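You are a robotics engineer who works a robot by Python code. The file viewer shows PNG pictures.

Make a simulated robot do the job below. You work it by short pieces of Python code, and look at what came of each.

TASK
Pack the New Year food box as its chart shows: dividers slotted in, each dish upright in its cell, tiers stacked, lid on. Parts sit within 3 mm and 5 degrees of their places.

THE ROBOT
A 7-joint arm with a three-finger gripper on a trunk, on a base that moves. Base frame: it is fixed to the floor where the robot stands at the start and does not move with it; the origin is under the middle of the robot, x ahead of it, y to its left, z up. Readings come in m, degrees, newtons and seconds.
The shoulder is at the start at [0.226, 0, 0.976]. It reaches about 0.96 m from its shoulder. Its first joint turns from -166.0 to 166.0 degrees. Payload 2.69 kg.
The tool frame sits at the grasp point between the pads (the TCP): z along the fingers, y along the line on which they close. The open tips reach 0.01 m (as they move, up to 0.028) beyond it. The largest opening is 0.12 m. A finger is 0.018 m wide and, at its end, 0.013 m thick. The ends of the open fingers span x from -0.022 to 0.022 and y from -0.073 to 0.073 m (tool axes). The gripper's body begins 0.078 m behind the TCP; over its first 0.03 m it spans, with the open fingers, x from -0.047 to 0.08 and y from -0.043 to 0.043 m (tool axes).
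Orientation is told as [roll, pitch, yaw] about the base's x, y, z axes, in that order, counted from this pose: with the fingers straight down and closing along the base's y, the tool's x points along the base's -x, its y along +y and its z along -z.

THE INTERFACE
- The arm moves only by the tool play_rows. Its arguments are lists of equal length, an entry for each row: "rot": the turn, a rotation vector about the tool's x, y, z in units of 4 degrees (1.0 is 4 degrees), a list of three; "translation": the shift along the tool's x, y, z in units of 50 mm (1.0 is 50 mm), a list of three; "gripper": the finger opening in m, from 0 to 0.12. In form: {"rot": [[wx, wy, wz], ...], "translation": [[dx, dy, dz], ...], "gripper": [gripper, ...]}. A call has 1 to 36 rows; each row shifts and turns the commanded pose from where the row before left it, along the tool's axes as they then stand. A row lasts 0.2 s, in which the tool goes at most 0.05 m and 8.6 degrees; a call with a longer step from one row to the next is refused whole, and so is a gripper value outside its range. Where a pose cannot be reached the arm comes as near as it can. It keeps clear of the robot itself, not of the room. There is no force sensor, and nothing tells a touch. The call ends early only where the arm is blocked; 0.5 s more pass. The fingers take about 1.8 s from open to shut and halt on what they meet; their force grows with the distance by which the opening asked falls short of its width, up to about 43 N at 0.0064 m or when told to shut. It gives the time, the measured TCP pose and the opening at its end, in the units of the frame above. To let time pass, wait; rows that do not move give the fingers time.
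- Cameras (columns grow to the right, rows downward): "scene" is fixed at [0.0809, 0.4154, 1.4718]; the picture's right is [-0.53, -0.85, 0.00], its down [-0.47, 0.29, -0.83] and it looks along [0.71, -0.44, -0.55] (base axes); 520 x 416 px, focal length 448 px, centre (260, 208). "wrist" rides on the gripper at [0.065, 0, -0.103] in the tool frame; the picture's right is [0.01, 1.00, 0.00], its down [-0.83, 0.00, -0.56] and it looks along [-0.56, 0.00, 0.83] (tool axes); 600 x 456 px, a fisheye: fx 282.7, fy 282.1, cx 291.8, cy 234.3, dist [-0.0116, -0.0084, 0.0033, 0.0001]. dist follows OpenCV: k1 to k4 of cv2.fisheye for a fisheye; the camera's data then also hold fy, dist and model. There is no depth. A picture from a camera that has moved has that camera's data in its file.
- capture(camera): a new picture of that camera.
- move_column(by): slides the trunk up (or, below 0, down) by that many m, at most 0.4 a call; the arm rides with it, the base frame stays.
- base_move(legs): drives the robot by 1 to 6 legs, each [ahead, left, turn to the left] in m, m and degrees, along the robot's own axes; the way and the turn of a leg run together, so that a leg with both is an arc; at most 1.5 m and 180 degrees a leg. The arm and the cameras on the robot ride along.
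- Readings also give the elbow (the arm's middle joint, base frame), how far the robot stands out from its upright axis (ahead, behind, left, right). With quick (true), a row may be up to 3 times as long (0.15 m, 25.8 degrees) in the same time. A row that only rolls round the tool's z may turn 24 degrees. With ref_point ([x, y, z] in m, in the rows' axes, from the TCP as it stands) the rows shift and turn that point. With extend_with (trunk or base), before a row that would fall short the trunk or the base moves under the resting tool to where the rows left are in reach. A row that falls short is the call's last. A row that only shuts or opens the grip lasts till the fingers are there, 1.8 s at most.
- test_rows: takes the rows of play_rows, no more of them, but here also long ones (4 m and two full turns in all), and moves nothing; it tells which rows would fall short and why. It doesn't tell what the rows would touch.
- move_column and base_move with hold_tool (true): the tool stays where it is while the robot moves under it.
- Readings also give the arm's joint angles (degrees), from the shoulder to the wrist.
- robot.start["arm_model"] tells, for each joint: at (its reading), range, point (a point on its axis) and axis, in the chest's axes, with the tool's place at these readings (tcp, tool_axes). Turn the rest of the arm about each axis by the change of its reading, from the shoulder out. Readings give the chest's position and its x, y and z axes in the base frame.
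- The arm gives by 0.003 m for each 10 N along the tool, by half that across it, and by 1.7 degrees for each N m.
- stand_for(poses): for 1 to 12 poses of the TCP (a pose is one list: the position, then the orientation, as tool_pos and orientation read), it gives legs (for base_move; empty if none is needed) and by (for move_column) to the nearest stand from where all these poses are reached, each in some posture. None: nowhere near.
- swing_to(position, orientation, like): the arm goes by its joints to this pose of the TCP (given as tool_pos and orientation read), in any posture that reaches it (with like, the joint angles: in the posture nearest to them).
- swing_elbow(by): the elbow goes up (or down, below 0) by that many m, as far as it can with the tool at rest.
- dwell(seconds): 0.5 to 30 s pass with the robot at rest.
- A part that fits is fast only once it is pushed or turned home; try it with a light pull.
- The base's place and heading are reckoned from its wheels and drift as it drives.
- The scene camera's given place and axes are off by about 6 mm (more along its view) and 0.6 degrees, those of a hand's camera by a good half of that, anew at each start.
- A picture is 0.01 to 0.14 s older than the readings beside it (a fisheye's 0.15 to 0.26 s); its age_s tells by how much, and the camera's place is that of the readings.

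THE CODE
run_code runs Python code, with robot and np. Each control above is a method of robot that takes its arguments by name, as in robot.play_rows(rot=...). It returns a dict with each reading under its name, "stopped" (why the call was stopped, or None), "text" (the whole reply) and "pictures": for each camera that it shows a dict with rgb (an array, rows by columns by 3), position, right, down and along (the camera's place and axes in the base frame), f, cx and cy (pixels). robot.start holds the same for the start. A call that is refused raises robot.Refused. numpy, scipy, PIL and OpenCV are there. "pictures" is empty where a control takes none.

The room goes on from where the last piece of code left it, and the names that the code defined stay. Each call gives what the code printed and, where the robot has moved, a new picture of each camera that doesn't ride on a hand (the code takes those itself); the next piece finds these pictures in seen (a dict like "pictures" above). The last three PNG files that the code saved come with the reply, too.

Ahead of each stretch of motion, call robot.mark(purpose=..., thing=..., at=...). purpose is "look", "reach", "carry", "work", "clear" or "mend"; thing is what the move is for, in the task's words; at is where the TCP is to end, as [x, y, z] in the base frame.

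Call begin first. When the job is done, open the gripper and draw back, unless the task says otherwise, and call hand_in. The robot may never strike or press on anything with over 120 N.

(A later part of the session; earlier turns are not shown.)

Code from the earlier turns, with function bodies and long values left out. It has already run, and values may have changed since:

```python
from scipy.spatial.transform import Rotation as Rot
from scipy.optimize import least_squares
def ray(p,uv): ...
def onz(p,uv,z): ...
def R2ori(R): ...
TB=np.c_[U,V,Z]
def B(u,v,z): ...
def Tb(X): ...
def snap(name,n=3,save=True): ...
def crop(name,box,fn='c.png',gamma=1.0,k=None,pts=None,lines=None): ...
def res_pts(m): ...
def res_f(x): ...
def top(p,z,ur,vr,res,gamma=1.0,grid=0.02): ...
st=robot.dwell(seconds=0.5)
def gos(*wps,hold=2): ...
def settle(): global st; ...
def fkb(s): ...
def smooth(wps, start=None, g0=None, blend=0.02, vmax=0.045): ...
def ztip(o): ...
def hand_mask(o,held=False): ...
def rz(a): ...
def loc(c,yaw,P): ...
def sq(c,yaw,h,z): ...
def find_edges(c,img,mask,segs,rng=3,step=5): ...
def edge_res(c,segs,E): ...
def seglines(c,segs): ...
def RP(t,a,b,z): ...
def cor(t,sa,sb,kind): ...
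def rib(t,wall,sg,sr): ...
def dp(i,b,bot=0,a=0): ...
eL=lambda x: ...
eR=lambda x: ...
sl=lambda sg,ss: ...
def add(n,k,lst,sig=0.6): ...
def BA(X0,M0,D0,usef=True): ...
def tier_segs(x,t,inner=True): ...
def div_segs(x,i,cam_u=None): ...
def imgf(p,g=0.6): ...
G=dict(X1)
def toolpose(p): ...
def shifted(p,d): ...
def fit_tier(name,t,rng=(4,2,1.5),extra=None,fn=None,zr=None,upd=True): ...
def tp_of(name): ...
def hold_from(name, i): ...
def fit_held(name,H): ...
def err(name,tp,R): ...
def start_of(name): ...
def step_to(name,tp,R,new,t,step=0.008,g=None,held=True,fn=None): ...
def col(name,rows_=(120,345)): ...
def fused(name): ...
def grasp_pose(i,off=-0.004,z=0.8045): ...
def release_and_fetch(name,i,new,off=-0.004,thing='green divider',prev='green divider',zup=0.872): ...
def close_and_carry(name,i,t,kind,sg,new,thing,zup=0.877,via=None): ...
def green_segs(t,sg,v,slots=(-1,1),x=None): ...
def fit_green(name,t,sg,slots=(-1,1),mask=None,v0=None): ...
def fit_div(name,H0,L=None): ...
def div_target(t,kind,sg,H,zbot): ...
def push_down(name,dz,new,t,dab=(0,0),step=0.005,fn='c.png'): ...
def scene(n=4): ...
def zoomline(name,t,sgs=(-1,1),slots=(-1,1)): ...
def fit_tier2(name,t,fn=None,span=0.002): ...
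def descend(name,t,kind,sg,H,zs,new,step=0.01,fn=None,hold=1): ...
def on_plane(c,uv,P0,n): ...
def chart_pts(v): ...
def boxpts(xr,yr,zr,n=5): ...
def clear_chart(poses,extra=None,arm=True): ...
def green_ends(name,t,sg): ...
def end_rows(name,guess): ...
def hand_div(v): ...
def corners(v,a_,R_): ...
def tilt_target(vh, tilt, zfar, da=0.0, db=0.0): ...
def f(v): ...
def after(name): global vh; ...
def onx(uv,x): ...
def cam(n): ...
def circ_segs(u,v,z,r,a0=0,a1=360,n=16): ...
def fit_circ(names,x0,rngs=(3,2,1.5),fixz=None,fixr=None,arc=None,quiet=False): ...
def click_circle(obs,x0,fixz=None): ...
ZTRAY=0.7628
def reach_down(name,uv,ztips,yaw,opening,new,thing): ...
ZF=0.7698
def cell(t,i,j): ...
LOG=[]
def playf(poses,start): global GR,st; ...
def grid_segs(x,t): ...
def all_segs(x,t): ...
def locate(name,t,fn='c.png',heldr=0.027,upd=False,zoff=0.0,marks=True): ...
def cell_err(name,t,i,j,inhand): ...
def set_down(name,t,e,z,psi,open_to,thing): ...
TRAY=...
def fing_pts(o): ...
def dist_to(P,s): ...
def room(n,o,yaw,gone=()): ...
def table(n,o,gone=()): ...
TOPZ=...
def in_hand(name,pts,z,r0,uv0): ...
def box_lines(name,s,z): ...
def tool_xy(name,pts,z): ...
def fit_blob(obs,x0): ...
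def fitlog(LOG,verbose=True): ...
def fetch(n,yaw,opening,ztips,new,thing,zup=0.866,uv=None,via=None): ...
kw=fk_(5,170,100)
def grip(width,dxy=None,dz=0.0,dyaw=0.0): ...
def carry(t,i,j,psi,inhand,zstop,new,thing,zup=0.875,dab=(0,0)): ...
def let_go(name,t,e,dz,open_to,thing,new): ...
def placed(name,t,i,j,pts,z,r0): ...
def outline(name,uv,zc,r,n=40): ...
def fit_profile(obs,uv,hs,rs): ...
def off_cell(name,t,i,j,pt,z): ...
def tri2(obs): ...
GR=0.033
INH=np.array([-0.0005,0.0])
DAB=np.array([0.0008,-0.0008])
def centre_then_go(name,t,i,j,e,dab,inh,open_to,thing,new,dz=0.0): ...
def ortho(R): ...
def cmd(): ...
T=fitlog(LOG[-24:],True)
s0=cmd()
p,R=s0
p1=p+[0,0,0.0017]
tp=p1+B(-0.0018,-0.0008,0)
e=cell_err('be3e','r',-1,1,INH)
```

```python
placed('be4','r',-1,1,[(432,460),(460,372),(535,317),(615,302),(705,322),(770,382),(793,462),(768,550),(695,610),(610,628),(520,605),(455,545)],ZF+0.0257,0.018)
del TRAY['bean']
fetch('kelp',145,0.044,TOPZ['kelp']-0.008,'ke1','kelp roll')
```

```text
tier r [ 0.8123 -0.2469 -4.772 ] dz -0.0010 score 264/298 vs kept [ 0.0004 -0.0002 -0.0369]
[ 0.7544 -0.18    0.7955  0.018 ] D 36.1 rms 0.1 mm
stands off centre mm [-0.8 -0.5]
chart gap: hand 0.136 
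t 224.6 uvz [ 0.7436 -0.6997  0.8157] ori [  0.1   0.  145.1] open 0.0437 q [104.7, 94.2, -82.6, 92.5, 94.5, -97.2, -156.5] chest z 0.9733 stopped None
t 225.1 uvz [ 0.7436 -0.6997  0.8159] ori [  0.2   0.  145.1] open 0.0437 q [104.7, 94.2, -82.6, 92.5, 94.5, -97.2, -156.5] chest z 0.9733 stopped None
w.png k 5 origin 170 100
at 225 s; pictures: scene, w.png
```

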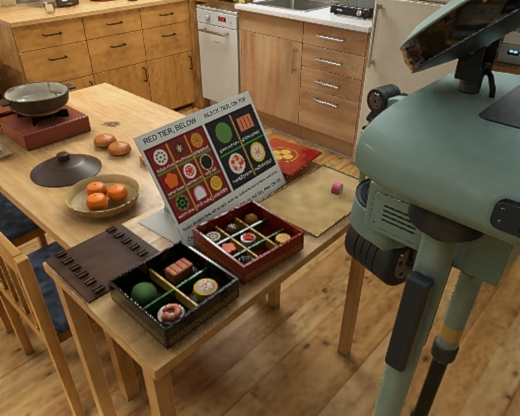

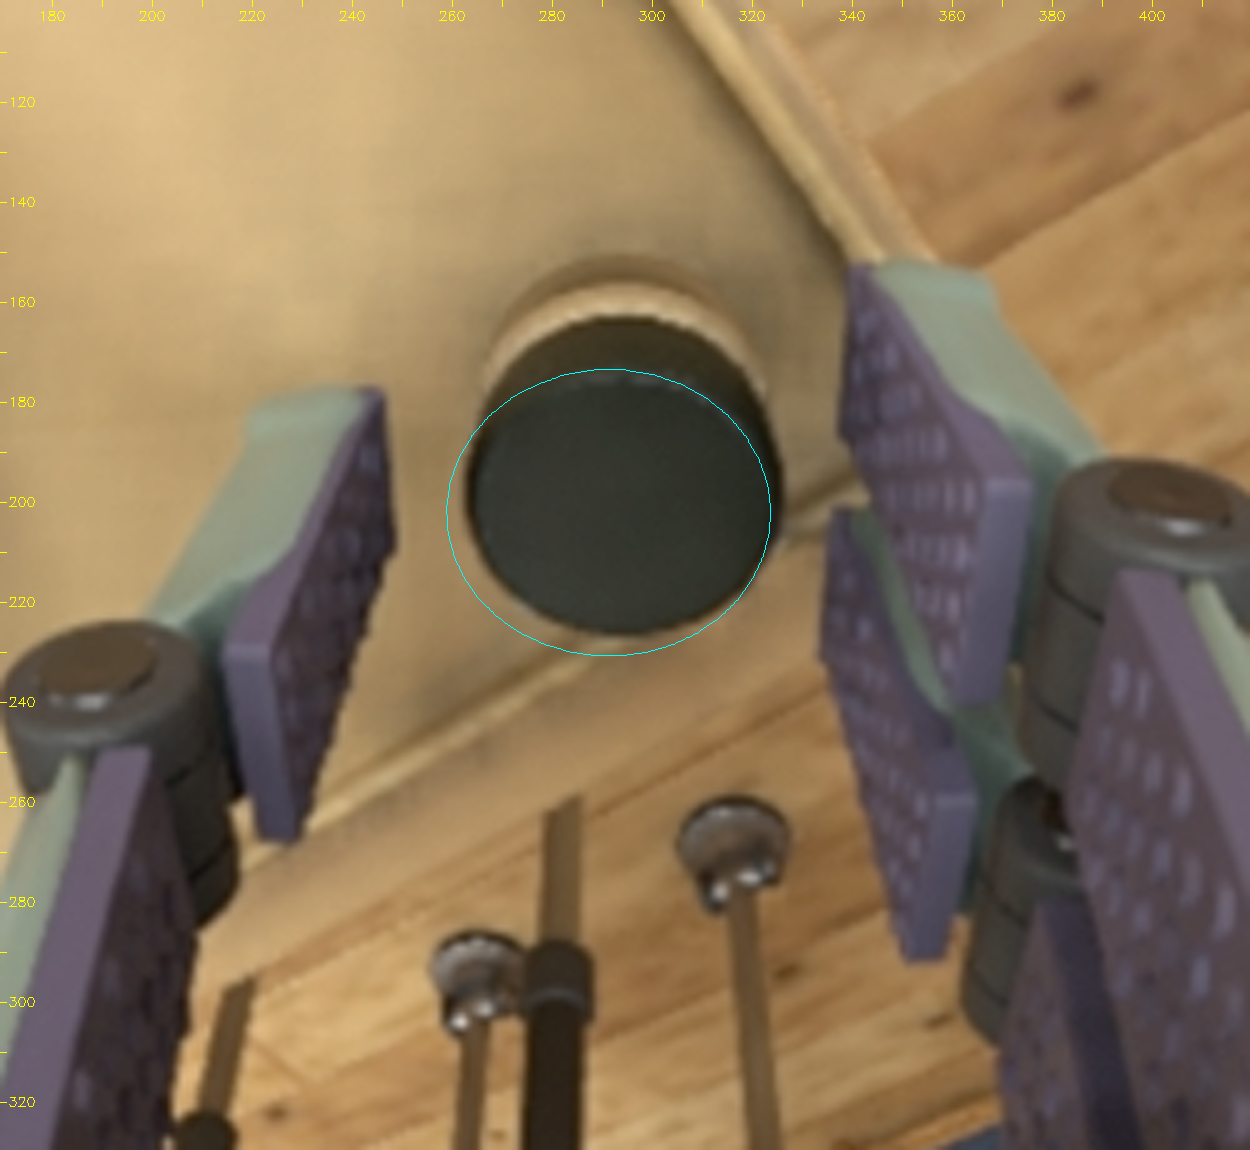

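```python
topk=[(468,500),(490,425),(550,380),(622,370),(700,385),(760,435),(780,505),(760,575),(700,622),(625,636),(545,618),(488,567)]
for z in (0.7985,0.796): h,D=in_hand('ke1',topk,z,0.015,TRAY['kelp'])
x=click_circle([('ke1',[kw(*q) for q in [(505,318),(555,270),(620,253),(690,272),(738,320)]])],[0.7425,-0.7,ZTRAY+0.001,0.015],ZTRAY+0.001)
a,R=tp_of('ke1'); print((R.T@(x[:3]-a)*1e3).round(1), a)
```

```text
[ 0.7426 -0.7019  0.7985  0.0143] D 28.6 rms 0.3 mm
in hand mm [ 0.8  0.9 18.1]
[ 0.7415 -0.7012  0.796   0.0146] D 29.2 rms 0.3 mm
in hand mm [-0.5  0.9 20.6]
[ 0.742  -0.7014  0.7638  0.015 ] D 29.9 rms 0.0 mm
[-0.1  0.8 52.8] [ 0.7425 -0.7006  0.8166]
at 225 s; pictures: none, as the robot has not moved
```

```python
INH=np.array([0.0,0.0]); ZREL=0.8253
grip(0.0268); snap('ke2',n=2,save=False); crop('ke2',(170,100,420,330),'w.png',0.8,k=5); assert st['opening']>0.0272
e=carry('r',0,-1,90,INH,ZREL,'ke3','kelp roll')
```

```text
t 225.8 uvz [ 0.7436 -0.6997  0.816 ] ori [  0.2   0.  145.1] open 0.0279 q [104.7, 94.2, -82.6, 92.5, 94.5, -97.2, -156.5] chest z 0.9733 stopped None
w.png k 5 origin 170 100
chart gap: hand 0.088 
t 229.0 uvz [ 0.8085 -0.3089  0.8239] ori [ 0.3  0.4 85.2] open 0.027 q [78.7, 107.3, -83.4, 129.7, 107.6, -84.3, -33.9] chest z 0.9762 stopped None
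t 229.5 uvz [ 0.8086 -0.3089  0.8238] ori [ 0.3  0.3 85.3] open 0.027 q [78.8, 107.3, -83.3, 129.7, 107.6, -84.3, -34.0] chest z 0.9759 stopped None
tier r [ 0.8132 -0.2476 -4.6325] dz 0.0001 score 144/201 vs kept [ 0.0013 -0.0008  0.1026]
c.png k 3 origin 50 0
dish off the cell centre (a,b) mm [0.5 0.3] tcp z 0.8235 ori [ 0.24  0.22 90.  ]
at 229 s; pictures: scene, w.png, c.png
```

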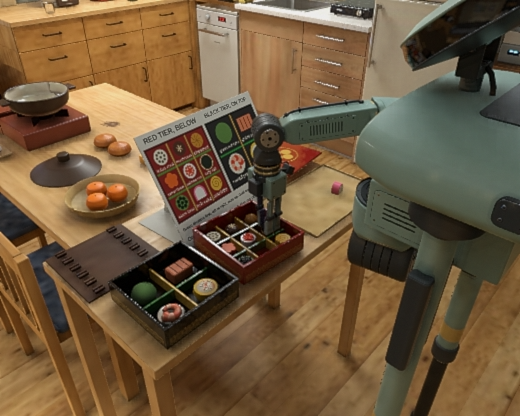

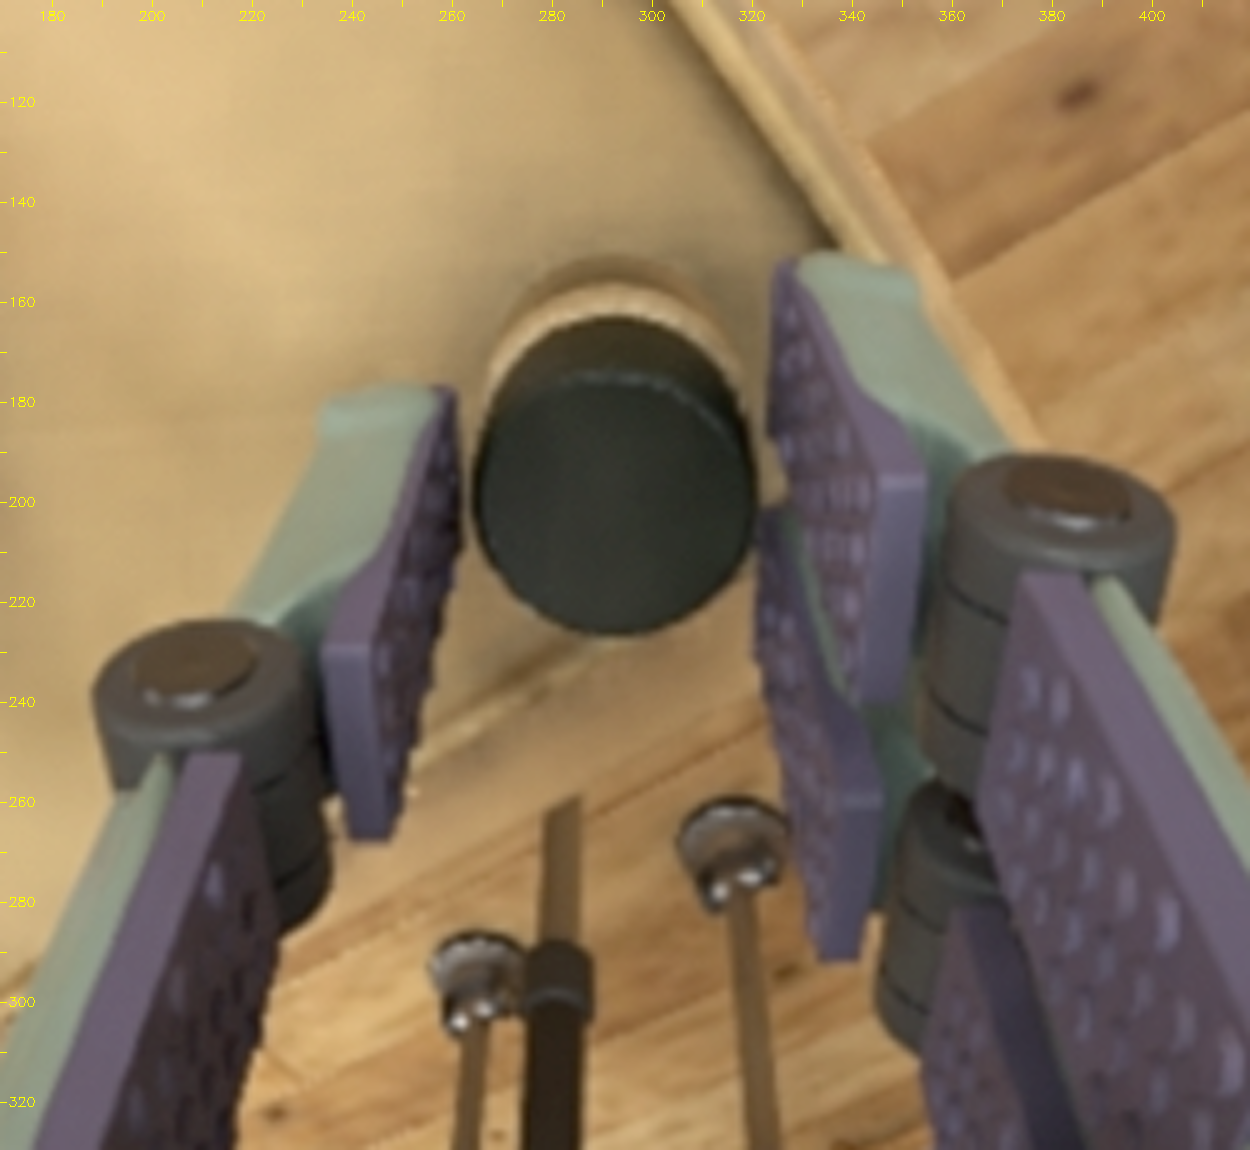

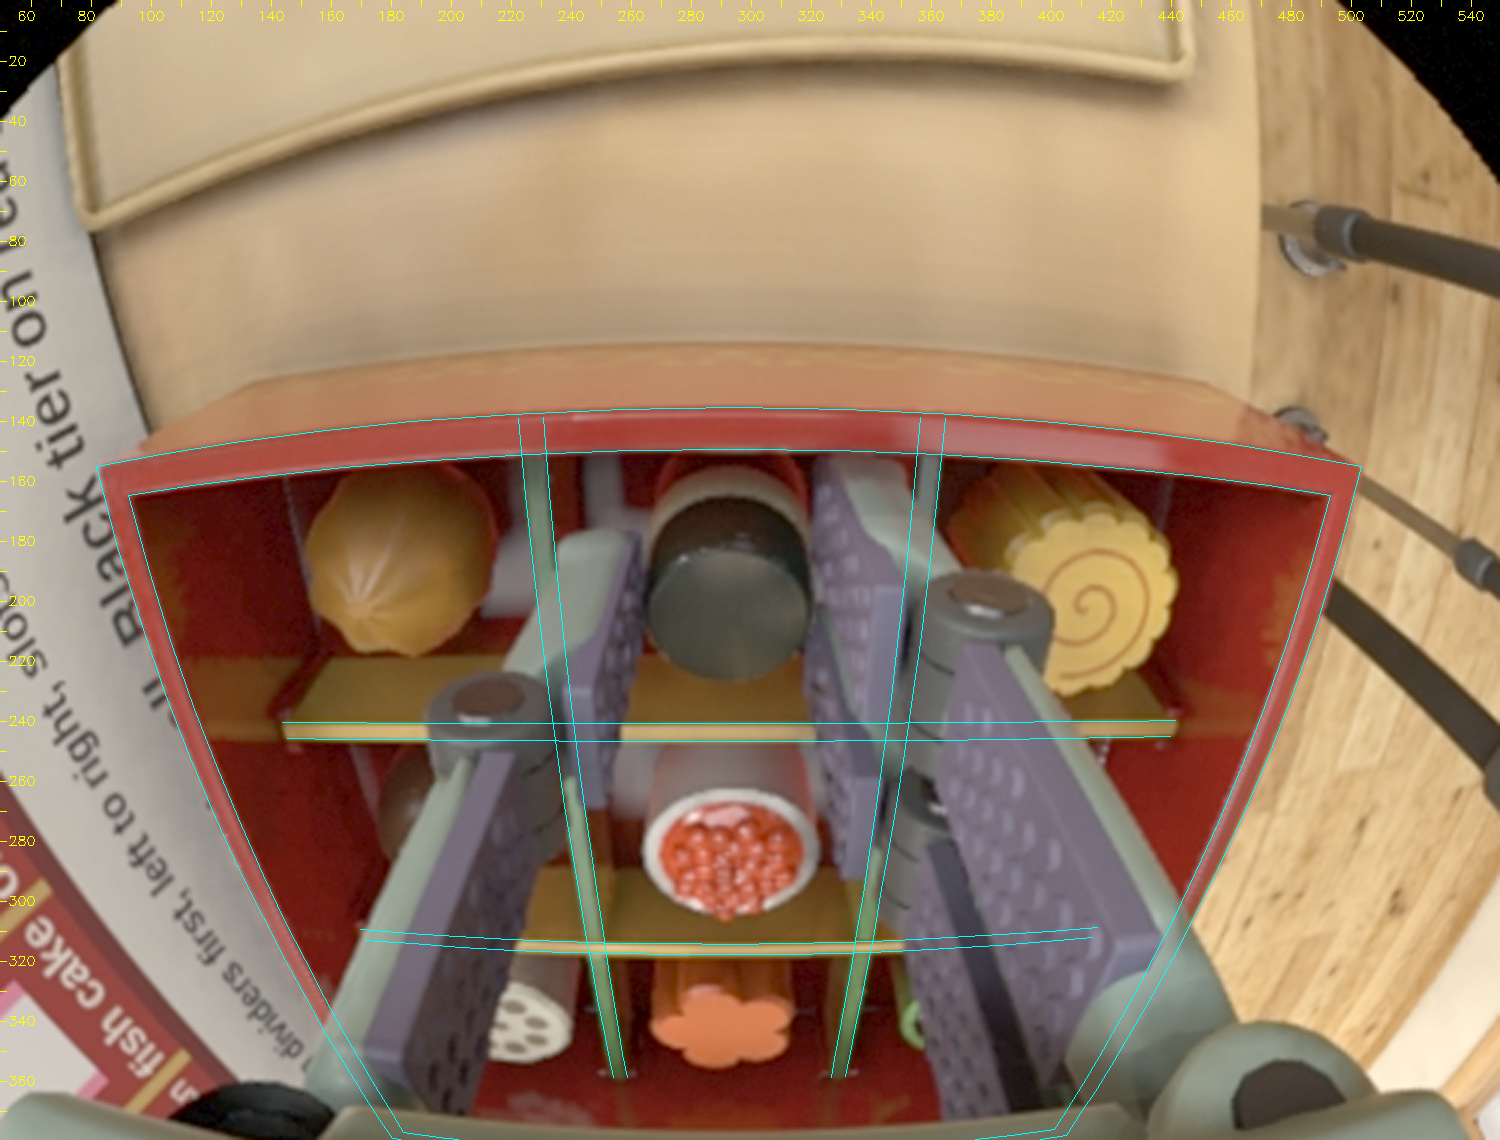

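```python
let_go('ke3','r',np.zeros(2),0.0013,0.034,'kelp roll','ke4'); del TRAY['kelp']
# refine the fish cake from the picture taken at the bean cup
crop('be1',(250,200,370,310),'c.png',0.8,k=10,lines=box_lines('be1',TRAY['fish'],ZTRAY))
```

```text
t 230.1 uvz [ 0.8075 -0.3084  0.8253] ori [ 0.2  0.3 85.3] open 0.027 q [78.8, 107.3, -83.2, 129.7, 107.7, -84.4, -34.0] chest z 0.9759 stopped None
t 230.9 uvz [ 0.8075 -0.3085  0.8253] ori [ 0.2  0.3 85.3] open 0.0337 q [78.8, 107.4, -83.2, 129.7, 107.7, -84.4, -34.0] chest z 0.9759 stopped None
w.png k 5 origin 170 100
c.png k 10 origin 250 200
at 231 s; pictures: scene, w.png, c.png
```

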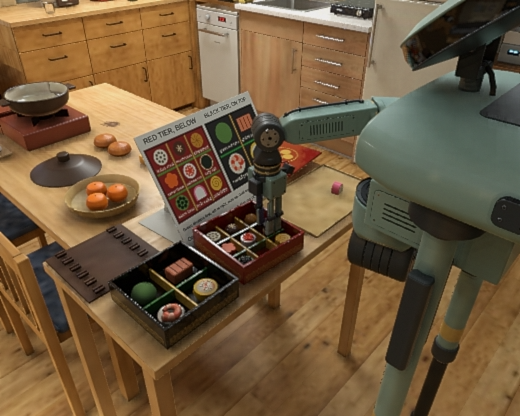

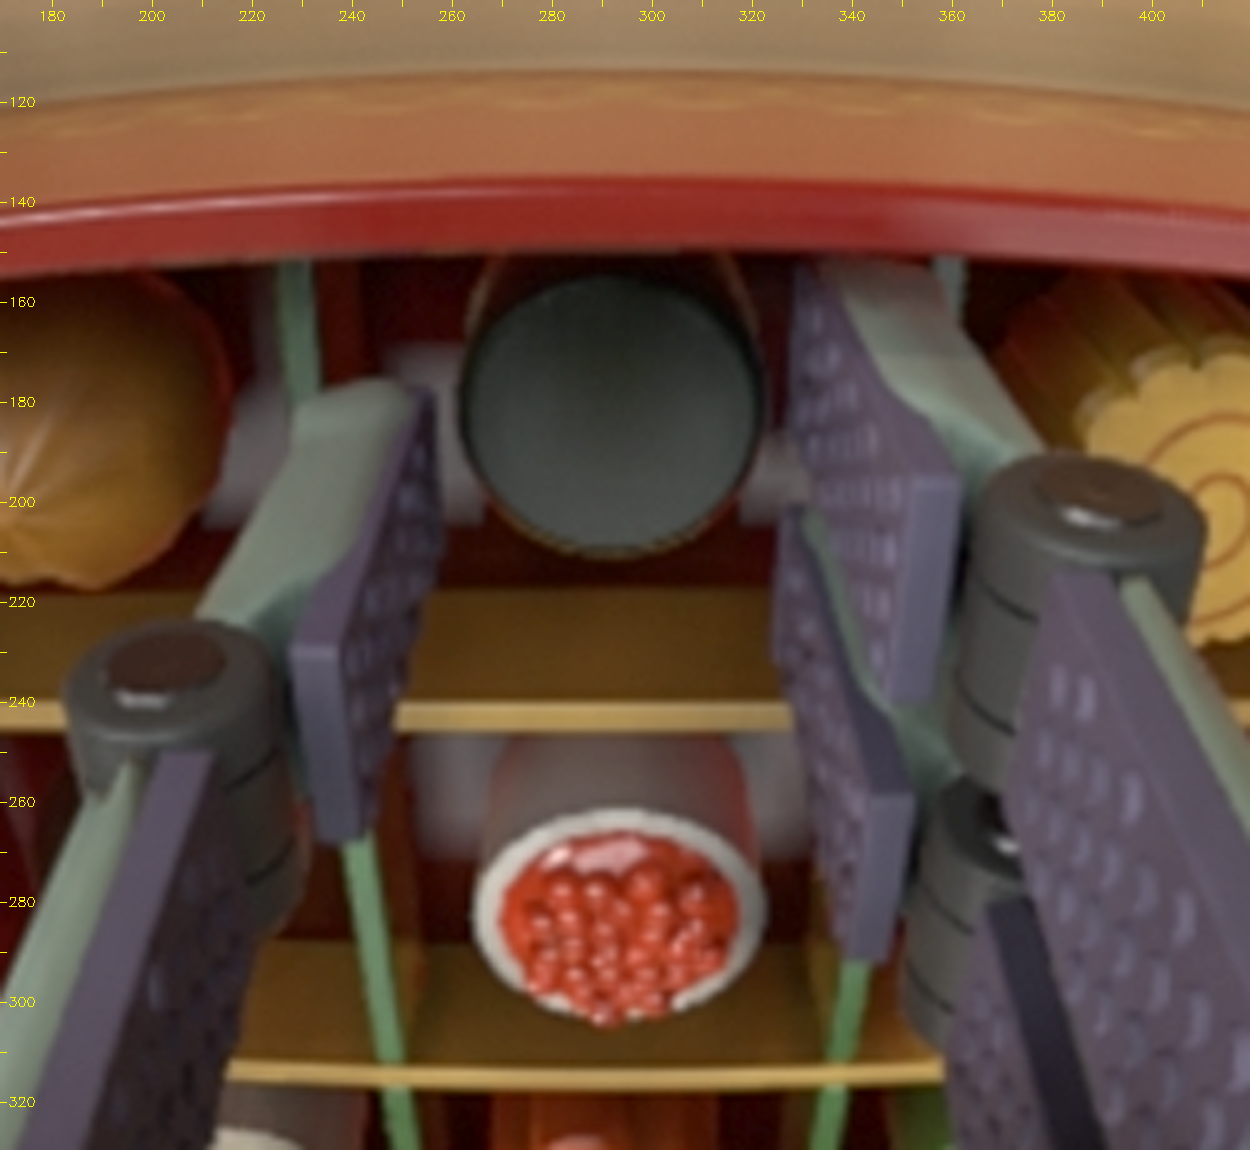

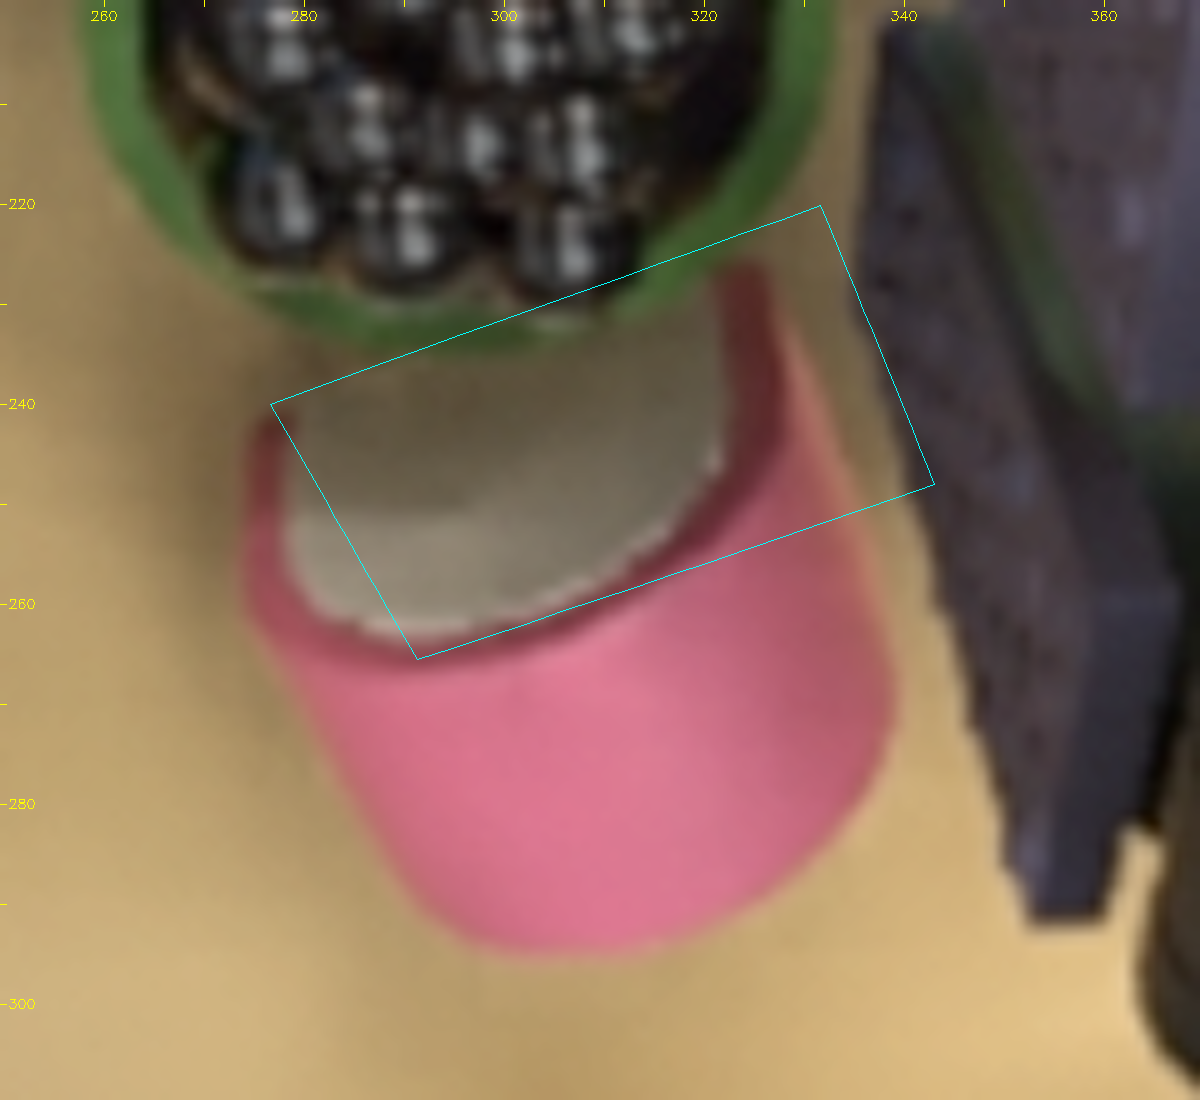

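```python
snap('ke5',n=3,save=False); crop('ke5',(170,100,420,330),'w.png',0.6,k=5)
p=scene(); crop(p,(225,190,315,270),'c.png',0.8,k=12)
```

```text
w.png k 5 origin 170 100
c.png k 12 origin 225 190
at 231 s; pictures: w.png, c.png
```

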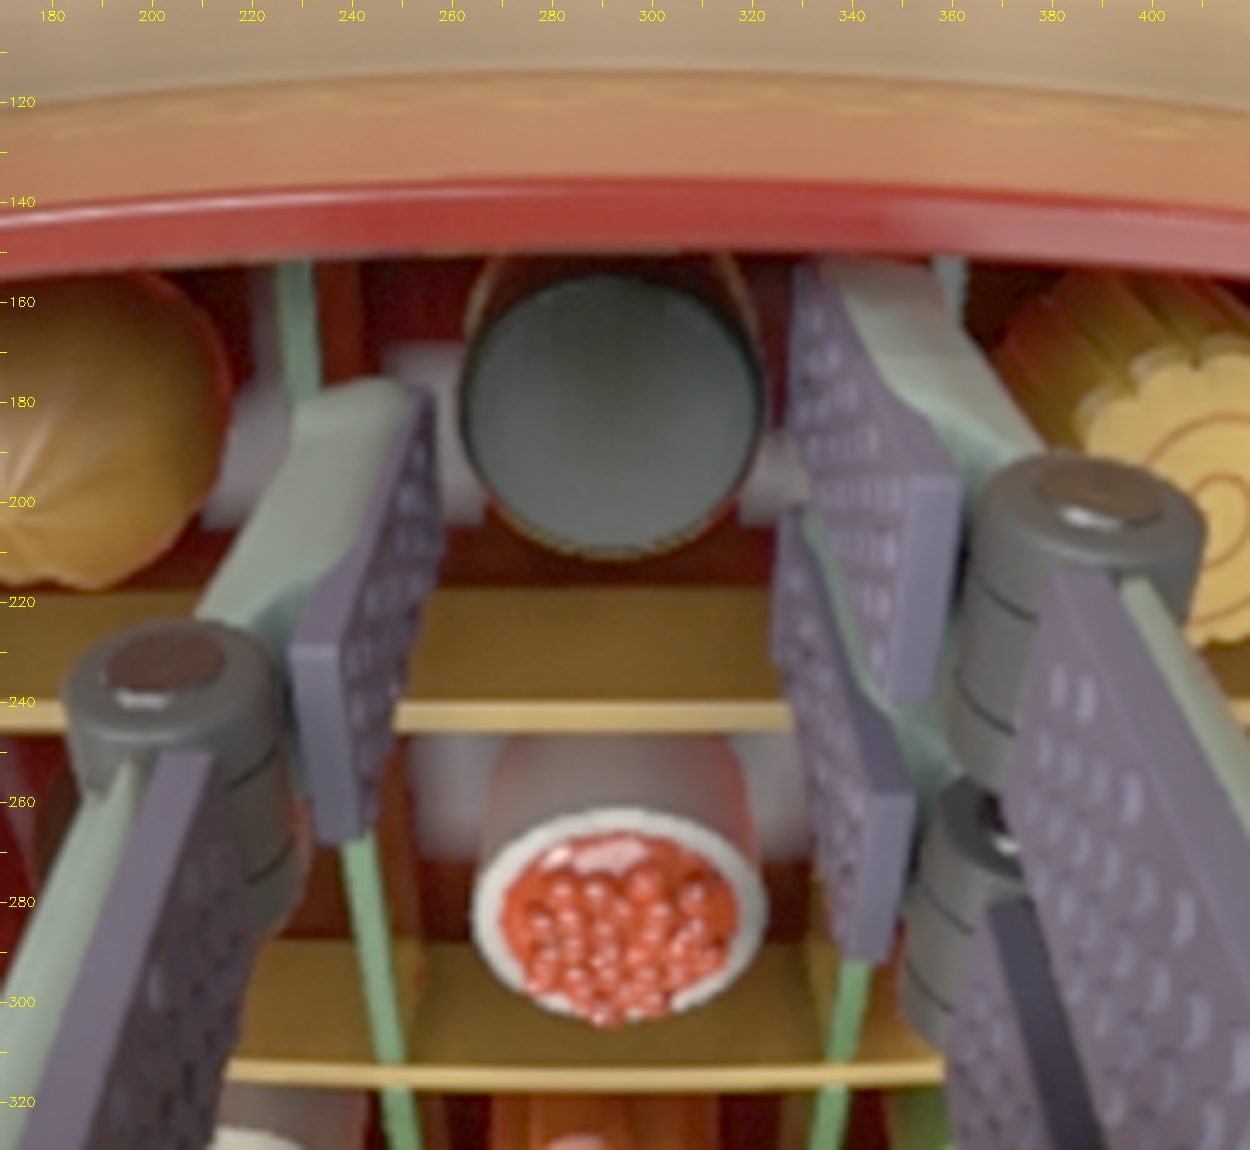

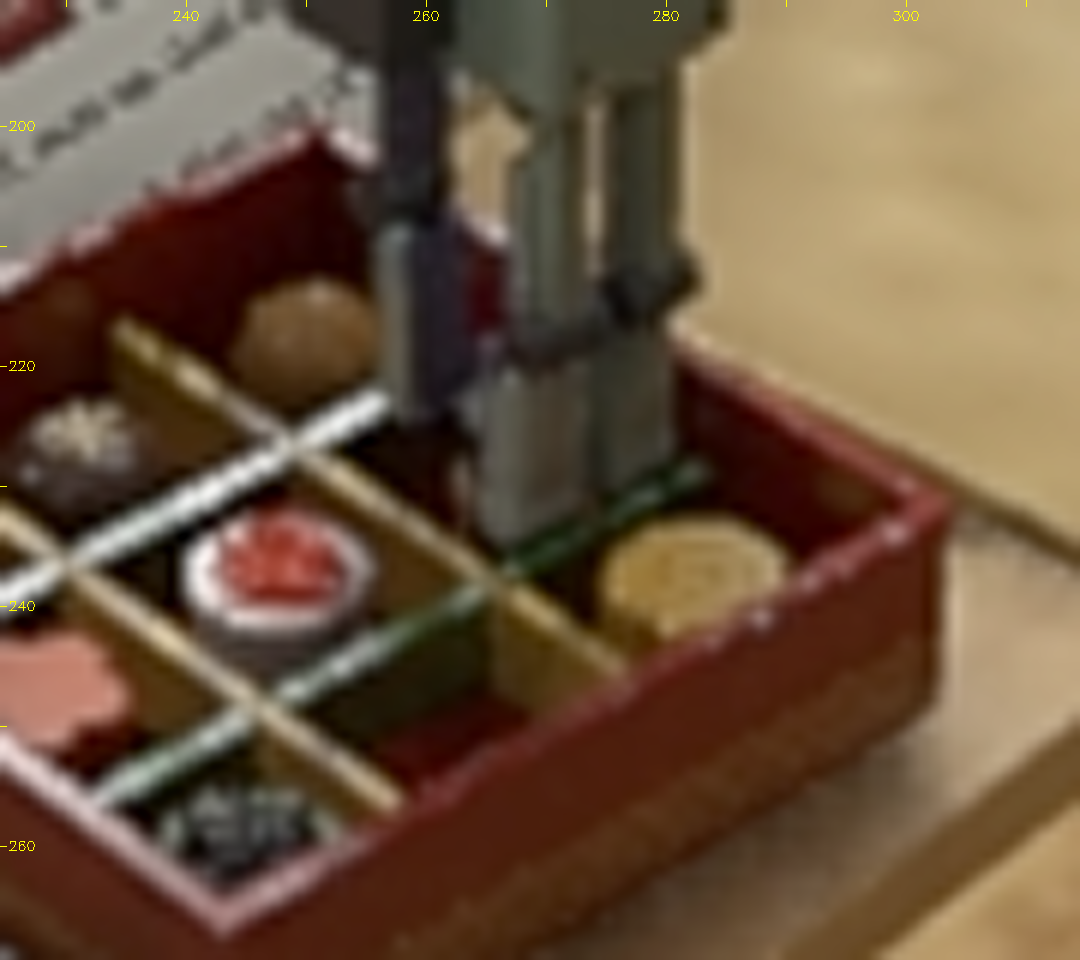

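```python
tk=[(462,415),(487,335),(545,286),(612,273),(680,286),(738,340),(763,415),(738,497),(680,545),(612,558),(540,541),(486,493)]
placed('ke5','r',0,-1,tk,ZF+0.034,0.0146)
h,D=in_hand('ke5',tk,ZF+0.034,0.0146,(0.807,-0.315))
h,D=in_hand('ke5',tk,ZF+0.032,0.0146,(0.807,-0.315))
cell_err('ke5','r',0,-1,np.zeros(2))
c=cam('ke5'); o=Tb(c['position']); d=Tb(ray(c,[kw(*q) for q in tk]))
def f(x):
    n=np.r_[x[3],x[4],1.]; t=((x[:3]-o)@n)/(d@n); X=o+d*t[:,None]; return (np.linalg.norm(X-x[:3],axis=1)-0.0146)/0.0003
r=least_squares(f,[0.807,-0.315,0.803,0,0],x_scale=[.001,.001,.001,.02,.02]); print(r.x,np.degrees(r.x[3:]),np.sqrt(np.mean(r.fun**2)))
c=cam('ke1'); o=Tb(c['position']); d=Tb(ray(c,[kw(*q) for q in topk]))
r=least_squares(f,[0.742,-0.701,0.797,0,0],x_scale=[.001,.001,.001,.02,.02]); print(r.x,np.degrees(r.x[3:]),np.sqrt(np.mean(r.fun**2)))
crop('ke3',(170,100,420,330),'w.png',0.6,k=5)
```

```text
tier r [ 0.8126 -0.2476 -4.7648] dz -0.0006 score 157/201 vs kept [ 0.0002 -0.0006 -0.0656]
[ 0.8075 -0.318   0.8038  0.0141] D 28.3 rms 0.2 mm
stands off centre mm [ 0.8 -8.2]
[ 0.8075 -0.318   0.8038  0.0141] D 28.3 rms 0.2 mm
in hand mm [ 8.3 -0.2 20.9]
[ 0.8075 -0.3171  0.8018  0.0144] D 28.7 rms 0.2 mm
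in hand mm [ 7.5 -0.2 22.9]
dish off the cell centre (a,b) mm [0.6 0.2] tcp z 0.8246 ori [ 0.25  0.35 90.08]
[ 0.8078 -0.3152  0.7969  0.0349 -0.1244] [ 1.997  -7.1253] 0.2681140390364806
[ 0.7425 -0.7017  0.7983 -0.0269  0.0879] [-1.5407  5.0348] 0.44139648138643967
w.png k 5 origin 170 100
at 231 s; pictures: w.png
```

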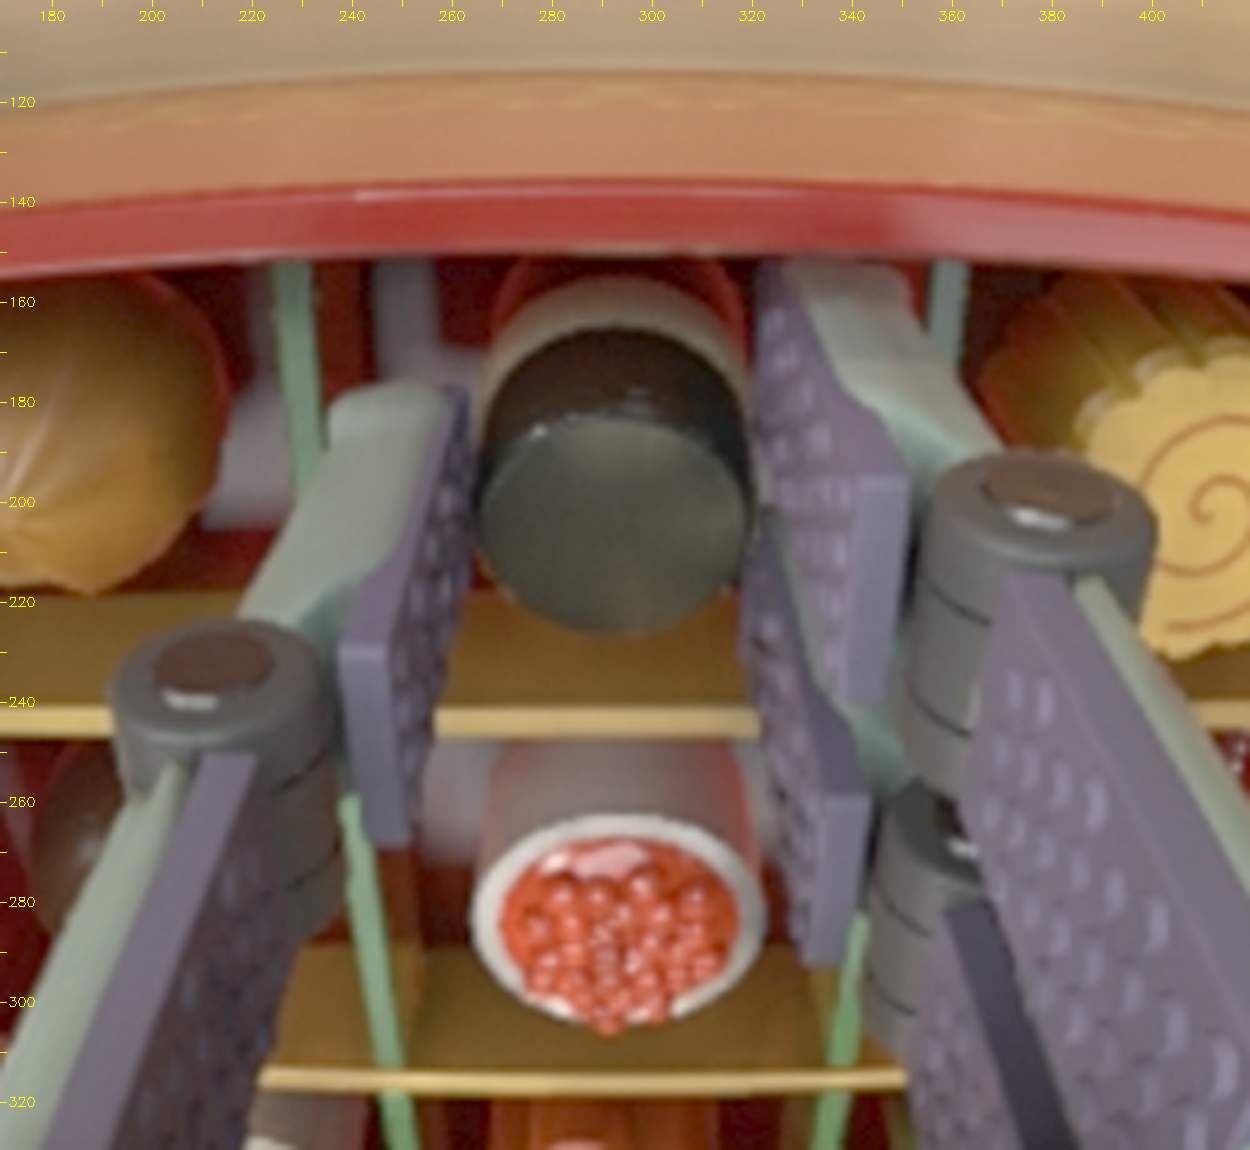

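```python
s0=cmd(); p,R=s0
p1=p+R@[0.0037,0,0]; p2=p1+[0,0,0.002]; p3=p2+R@[-0.0078,0,0]; p4=p3-[0,0,0.002]
robot.mark(purpose='mend',thing='kelp roll',at=p4.tolist())
g=0.0265
playf([(p1,R,GR),(p1,R,GR),(p1,R,GR),(p1,R,g),(p1,R,g),(p2,R,g),((p2+p3)/2,R,g),(p3,R,g),(p4,R,g),(p4,R,g),(p4,R,g)],s0)
snap('ke6',n=3,save=False); crop('ke6',(170,100,420,330),'w.png',0.6,k=5)
locate('ke6','r',heldr=0.02,fn=None); cell_err('ke6','r',0,-1,np.array([0.0042,0]))
```

```text
t 233.4 uvz [ 0.806  -0.3049  0.8253] ori [ 0.2  0.3 85.3] open 0.0273 q [78.2, 107.3, -83.0, 130.0, 107.8, -84.5, -33.1] chest z 0.9759 stopped None
w.png k 5 origin 170 100
tier r [ 0.8125 -0.2477 -4.5347] dz -0.0017 score 163/218 vs kept [ 0.0001 -0.0007  0.1645]
dish off the cell centre (a,b) mm [-0.5  1. ] tcp z 0.8250 ori [ 0.21  0.27 89.9 ]
at 233 s; pictures: scene, w.png
```

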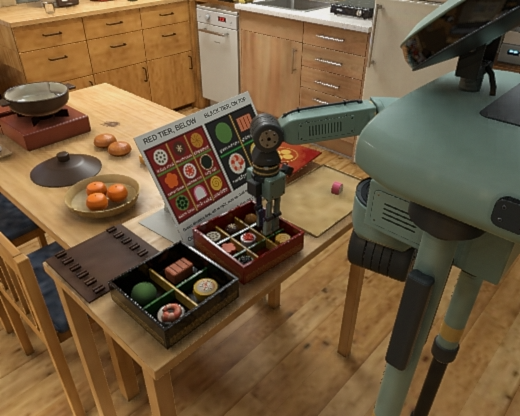

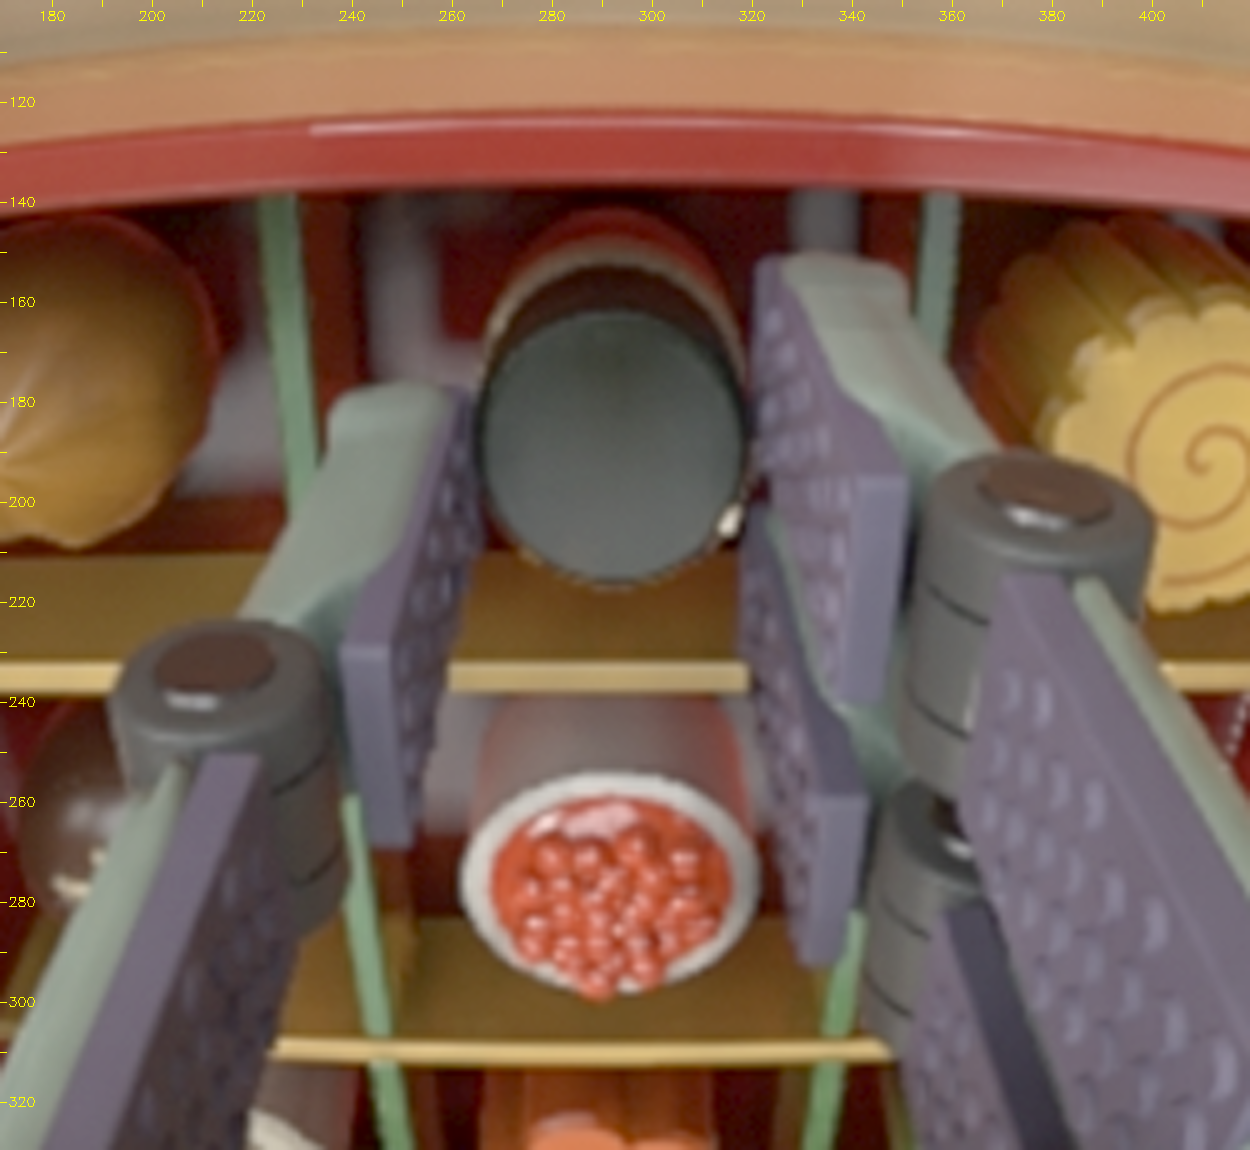

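```python
let_go('ke6','r',np.zeros(2),0,0.034,'kelp roll','ke7')
X=Tb(onz(cam('be1'),[(274.7,241.2),(326,225.3)],ZTRAY+0.0005)); print(X,np.linalg.norm(X[0]-X[1]),np.degrees(np.arctan2(X[1,0]-X[0,0],X[0,1]-X[1,1])))
X=Tb(onz(cam('be1'),[(296,265.8),(312,293.5)],ZTRAY+0.028)); print(X)
X=Tb(onz(cam('be1'),[(273.5,259),(290,289),(328,232),(338.5,268)],ZTRAY+0.015)); print(X)
```

```text
t 234.2 uvz [ 0.806  -0.3049  0.8253] ori [ 0.2  0.3 85.3] open 0.0338 q [78.2, 107.3, -83.0, 130.0, 107.8, -84.5, -33.1] chest z 0.9759 stopped None
w.png k 5 origin 170 100
[[ 0.8166 -0.6044  0.7633]
 [ 0.8215 -0.6371  0.7633]] 0.033093269998942354 8.66096044581804
[[ 0.8173 -0.6176  0.7908]
 [ 0.7944 -0.6225  0.7908]]
[[ 0.8142 -0.6038  0.7778]
 [ 0.7881 -0.608   0.7778]
 [ 0.8264 -0.6374  0.7778]
 [ 0.7992 -0.6402  0.7778]]
at 234 s; pictures: scene, w.png
```

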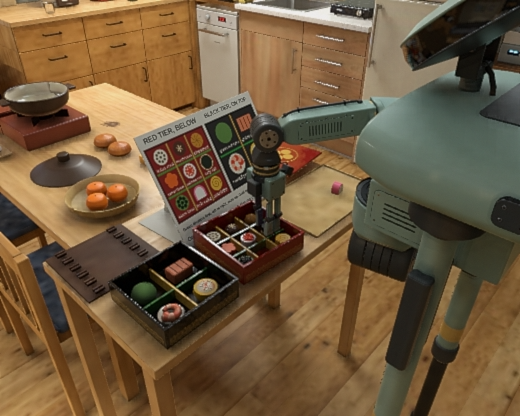

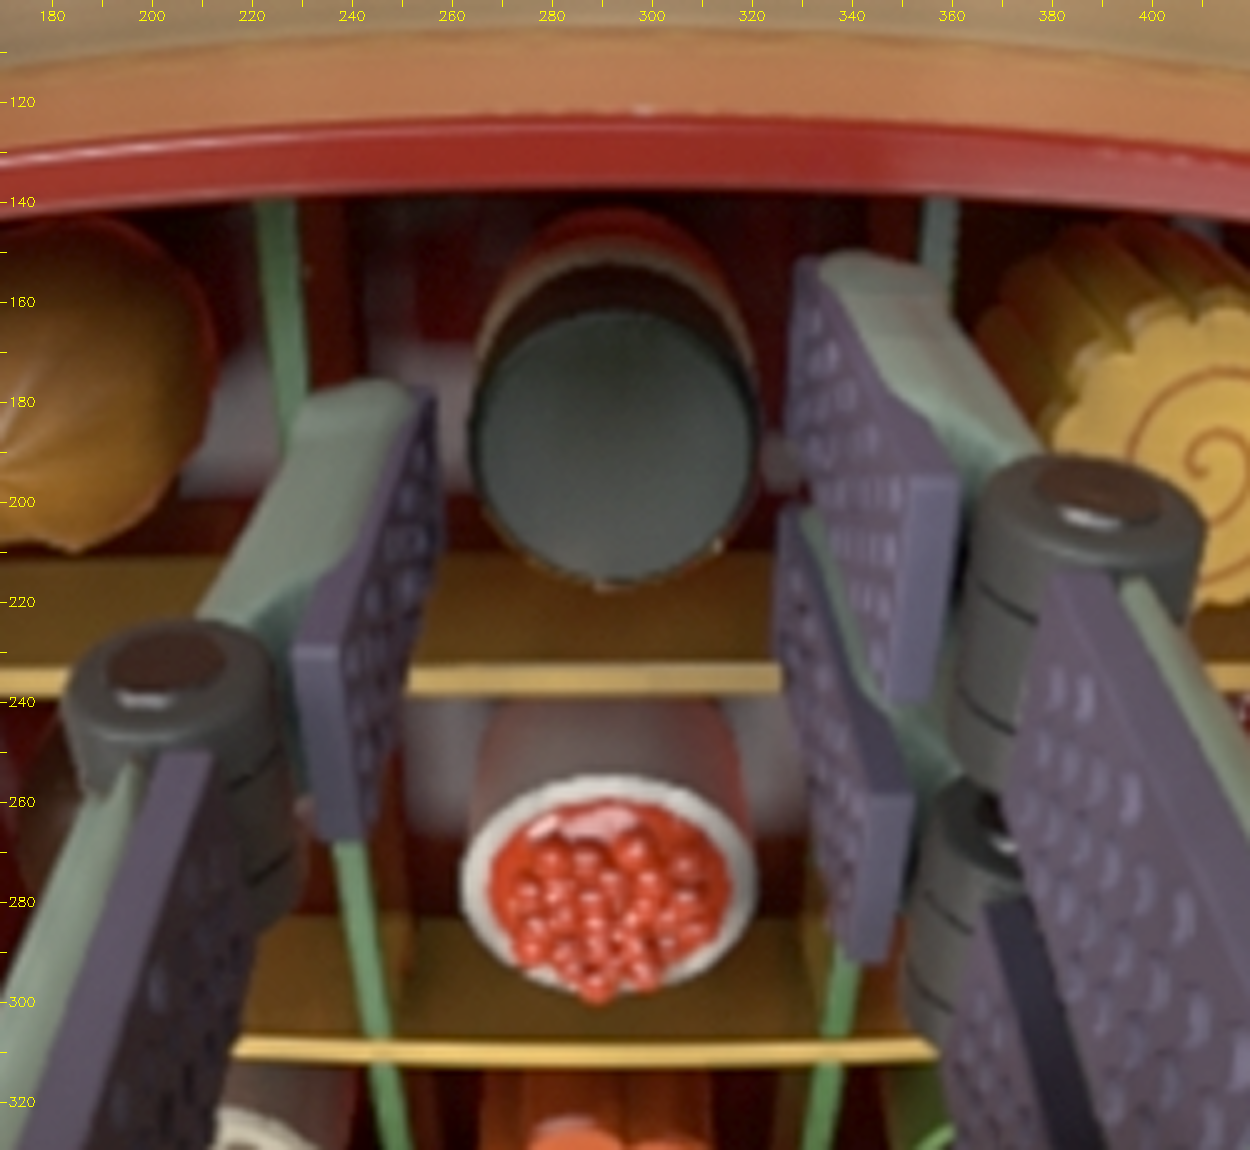

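```python
placed('ke7','r',0,-1,[(468,445),(492,368),(550,320),(612,308),(680,322),(733,368),(757,445),(733,522),(678,572),(612,586),(545,570),(492,522)],ZF+0.0335,0.0146)
TRAY['fish']=(0.8080,-0.6235,0.0117,0.017,10.0)
fetch('fish',100,0.038,ZTRAY+0.013,'fi1','fish cake')
```

```text
tier r [ 0.8128 -0.2472 -4.5454] dz -0.0019 score 173/234 vs kept [0.0004 0.     0.0962]
[ 0.8073 -0.3094  0.8033  0.014 ] D 27.9 rms 0.3 mm
stands off centre mm [-0.6 -0.1]
chart gap: hand 0.098 
t 237.0 uvz [ 0.8076 -0.6243  0.8007] ori [  0.3  -0.1 100. ] open 0.0374 q [97.0, 95.4, -86.1, 97.9, 95.9, -93.4, -98.4] chest z 0.9768 stopped None
t 237.5 uvz [ 0.8076 -0.6242  0.801 ] ori [  0.2  -0.1 100. ] open 0.0374 q [97.0, 95.4, -86.1, 98.0, 95.9, -93.4, -98.4] chest z 0.9767 stopped None
w.png k 5 origin 170 100
at 238 s; pictures: scene, w.png
```

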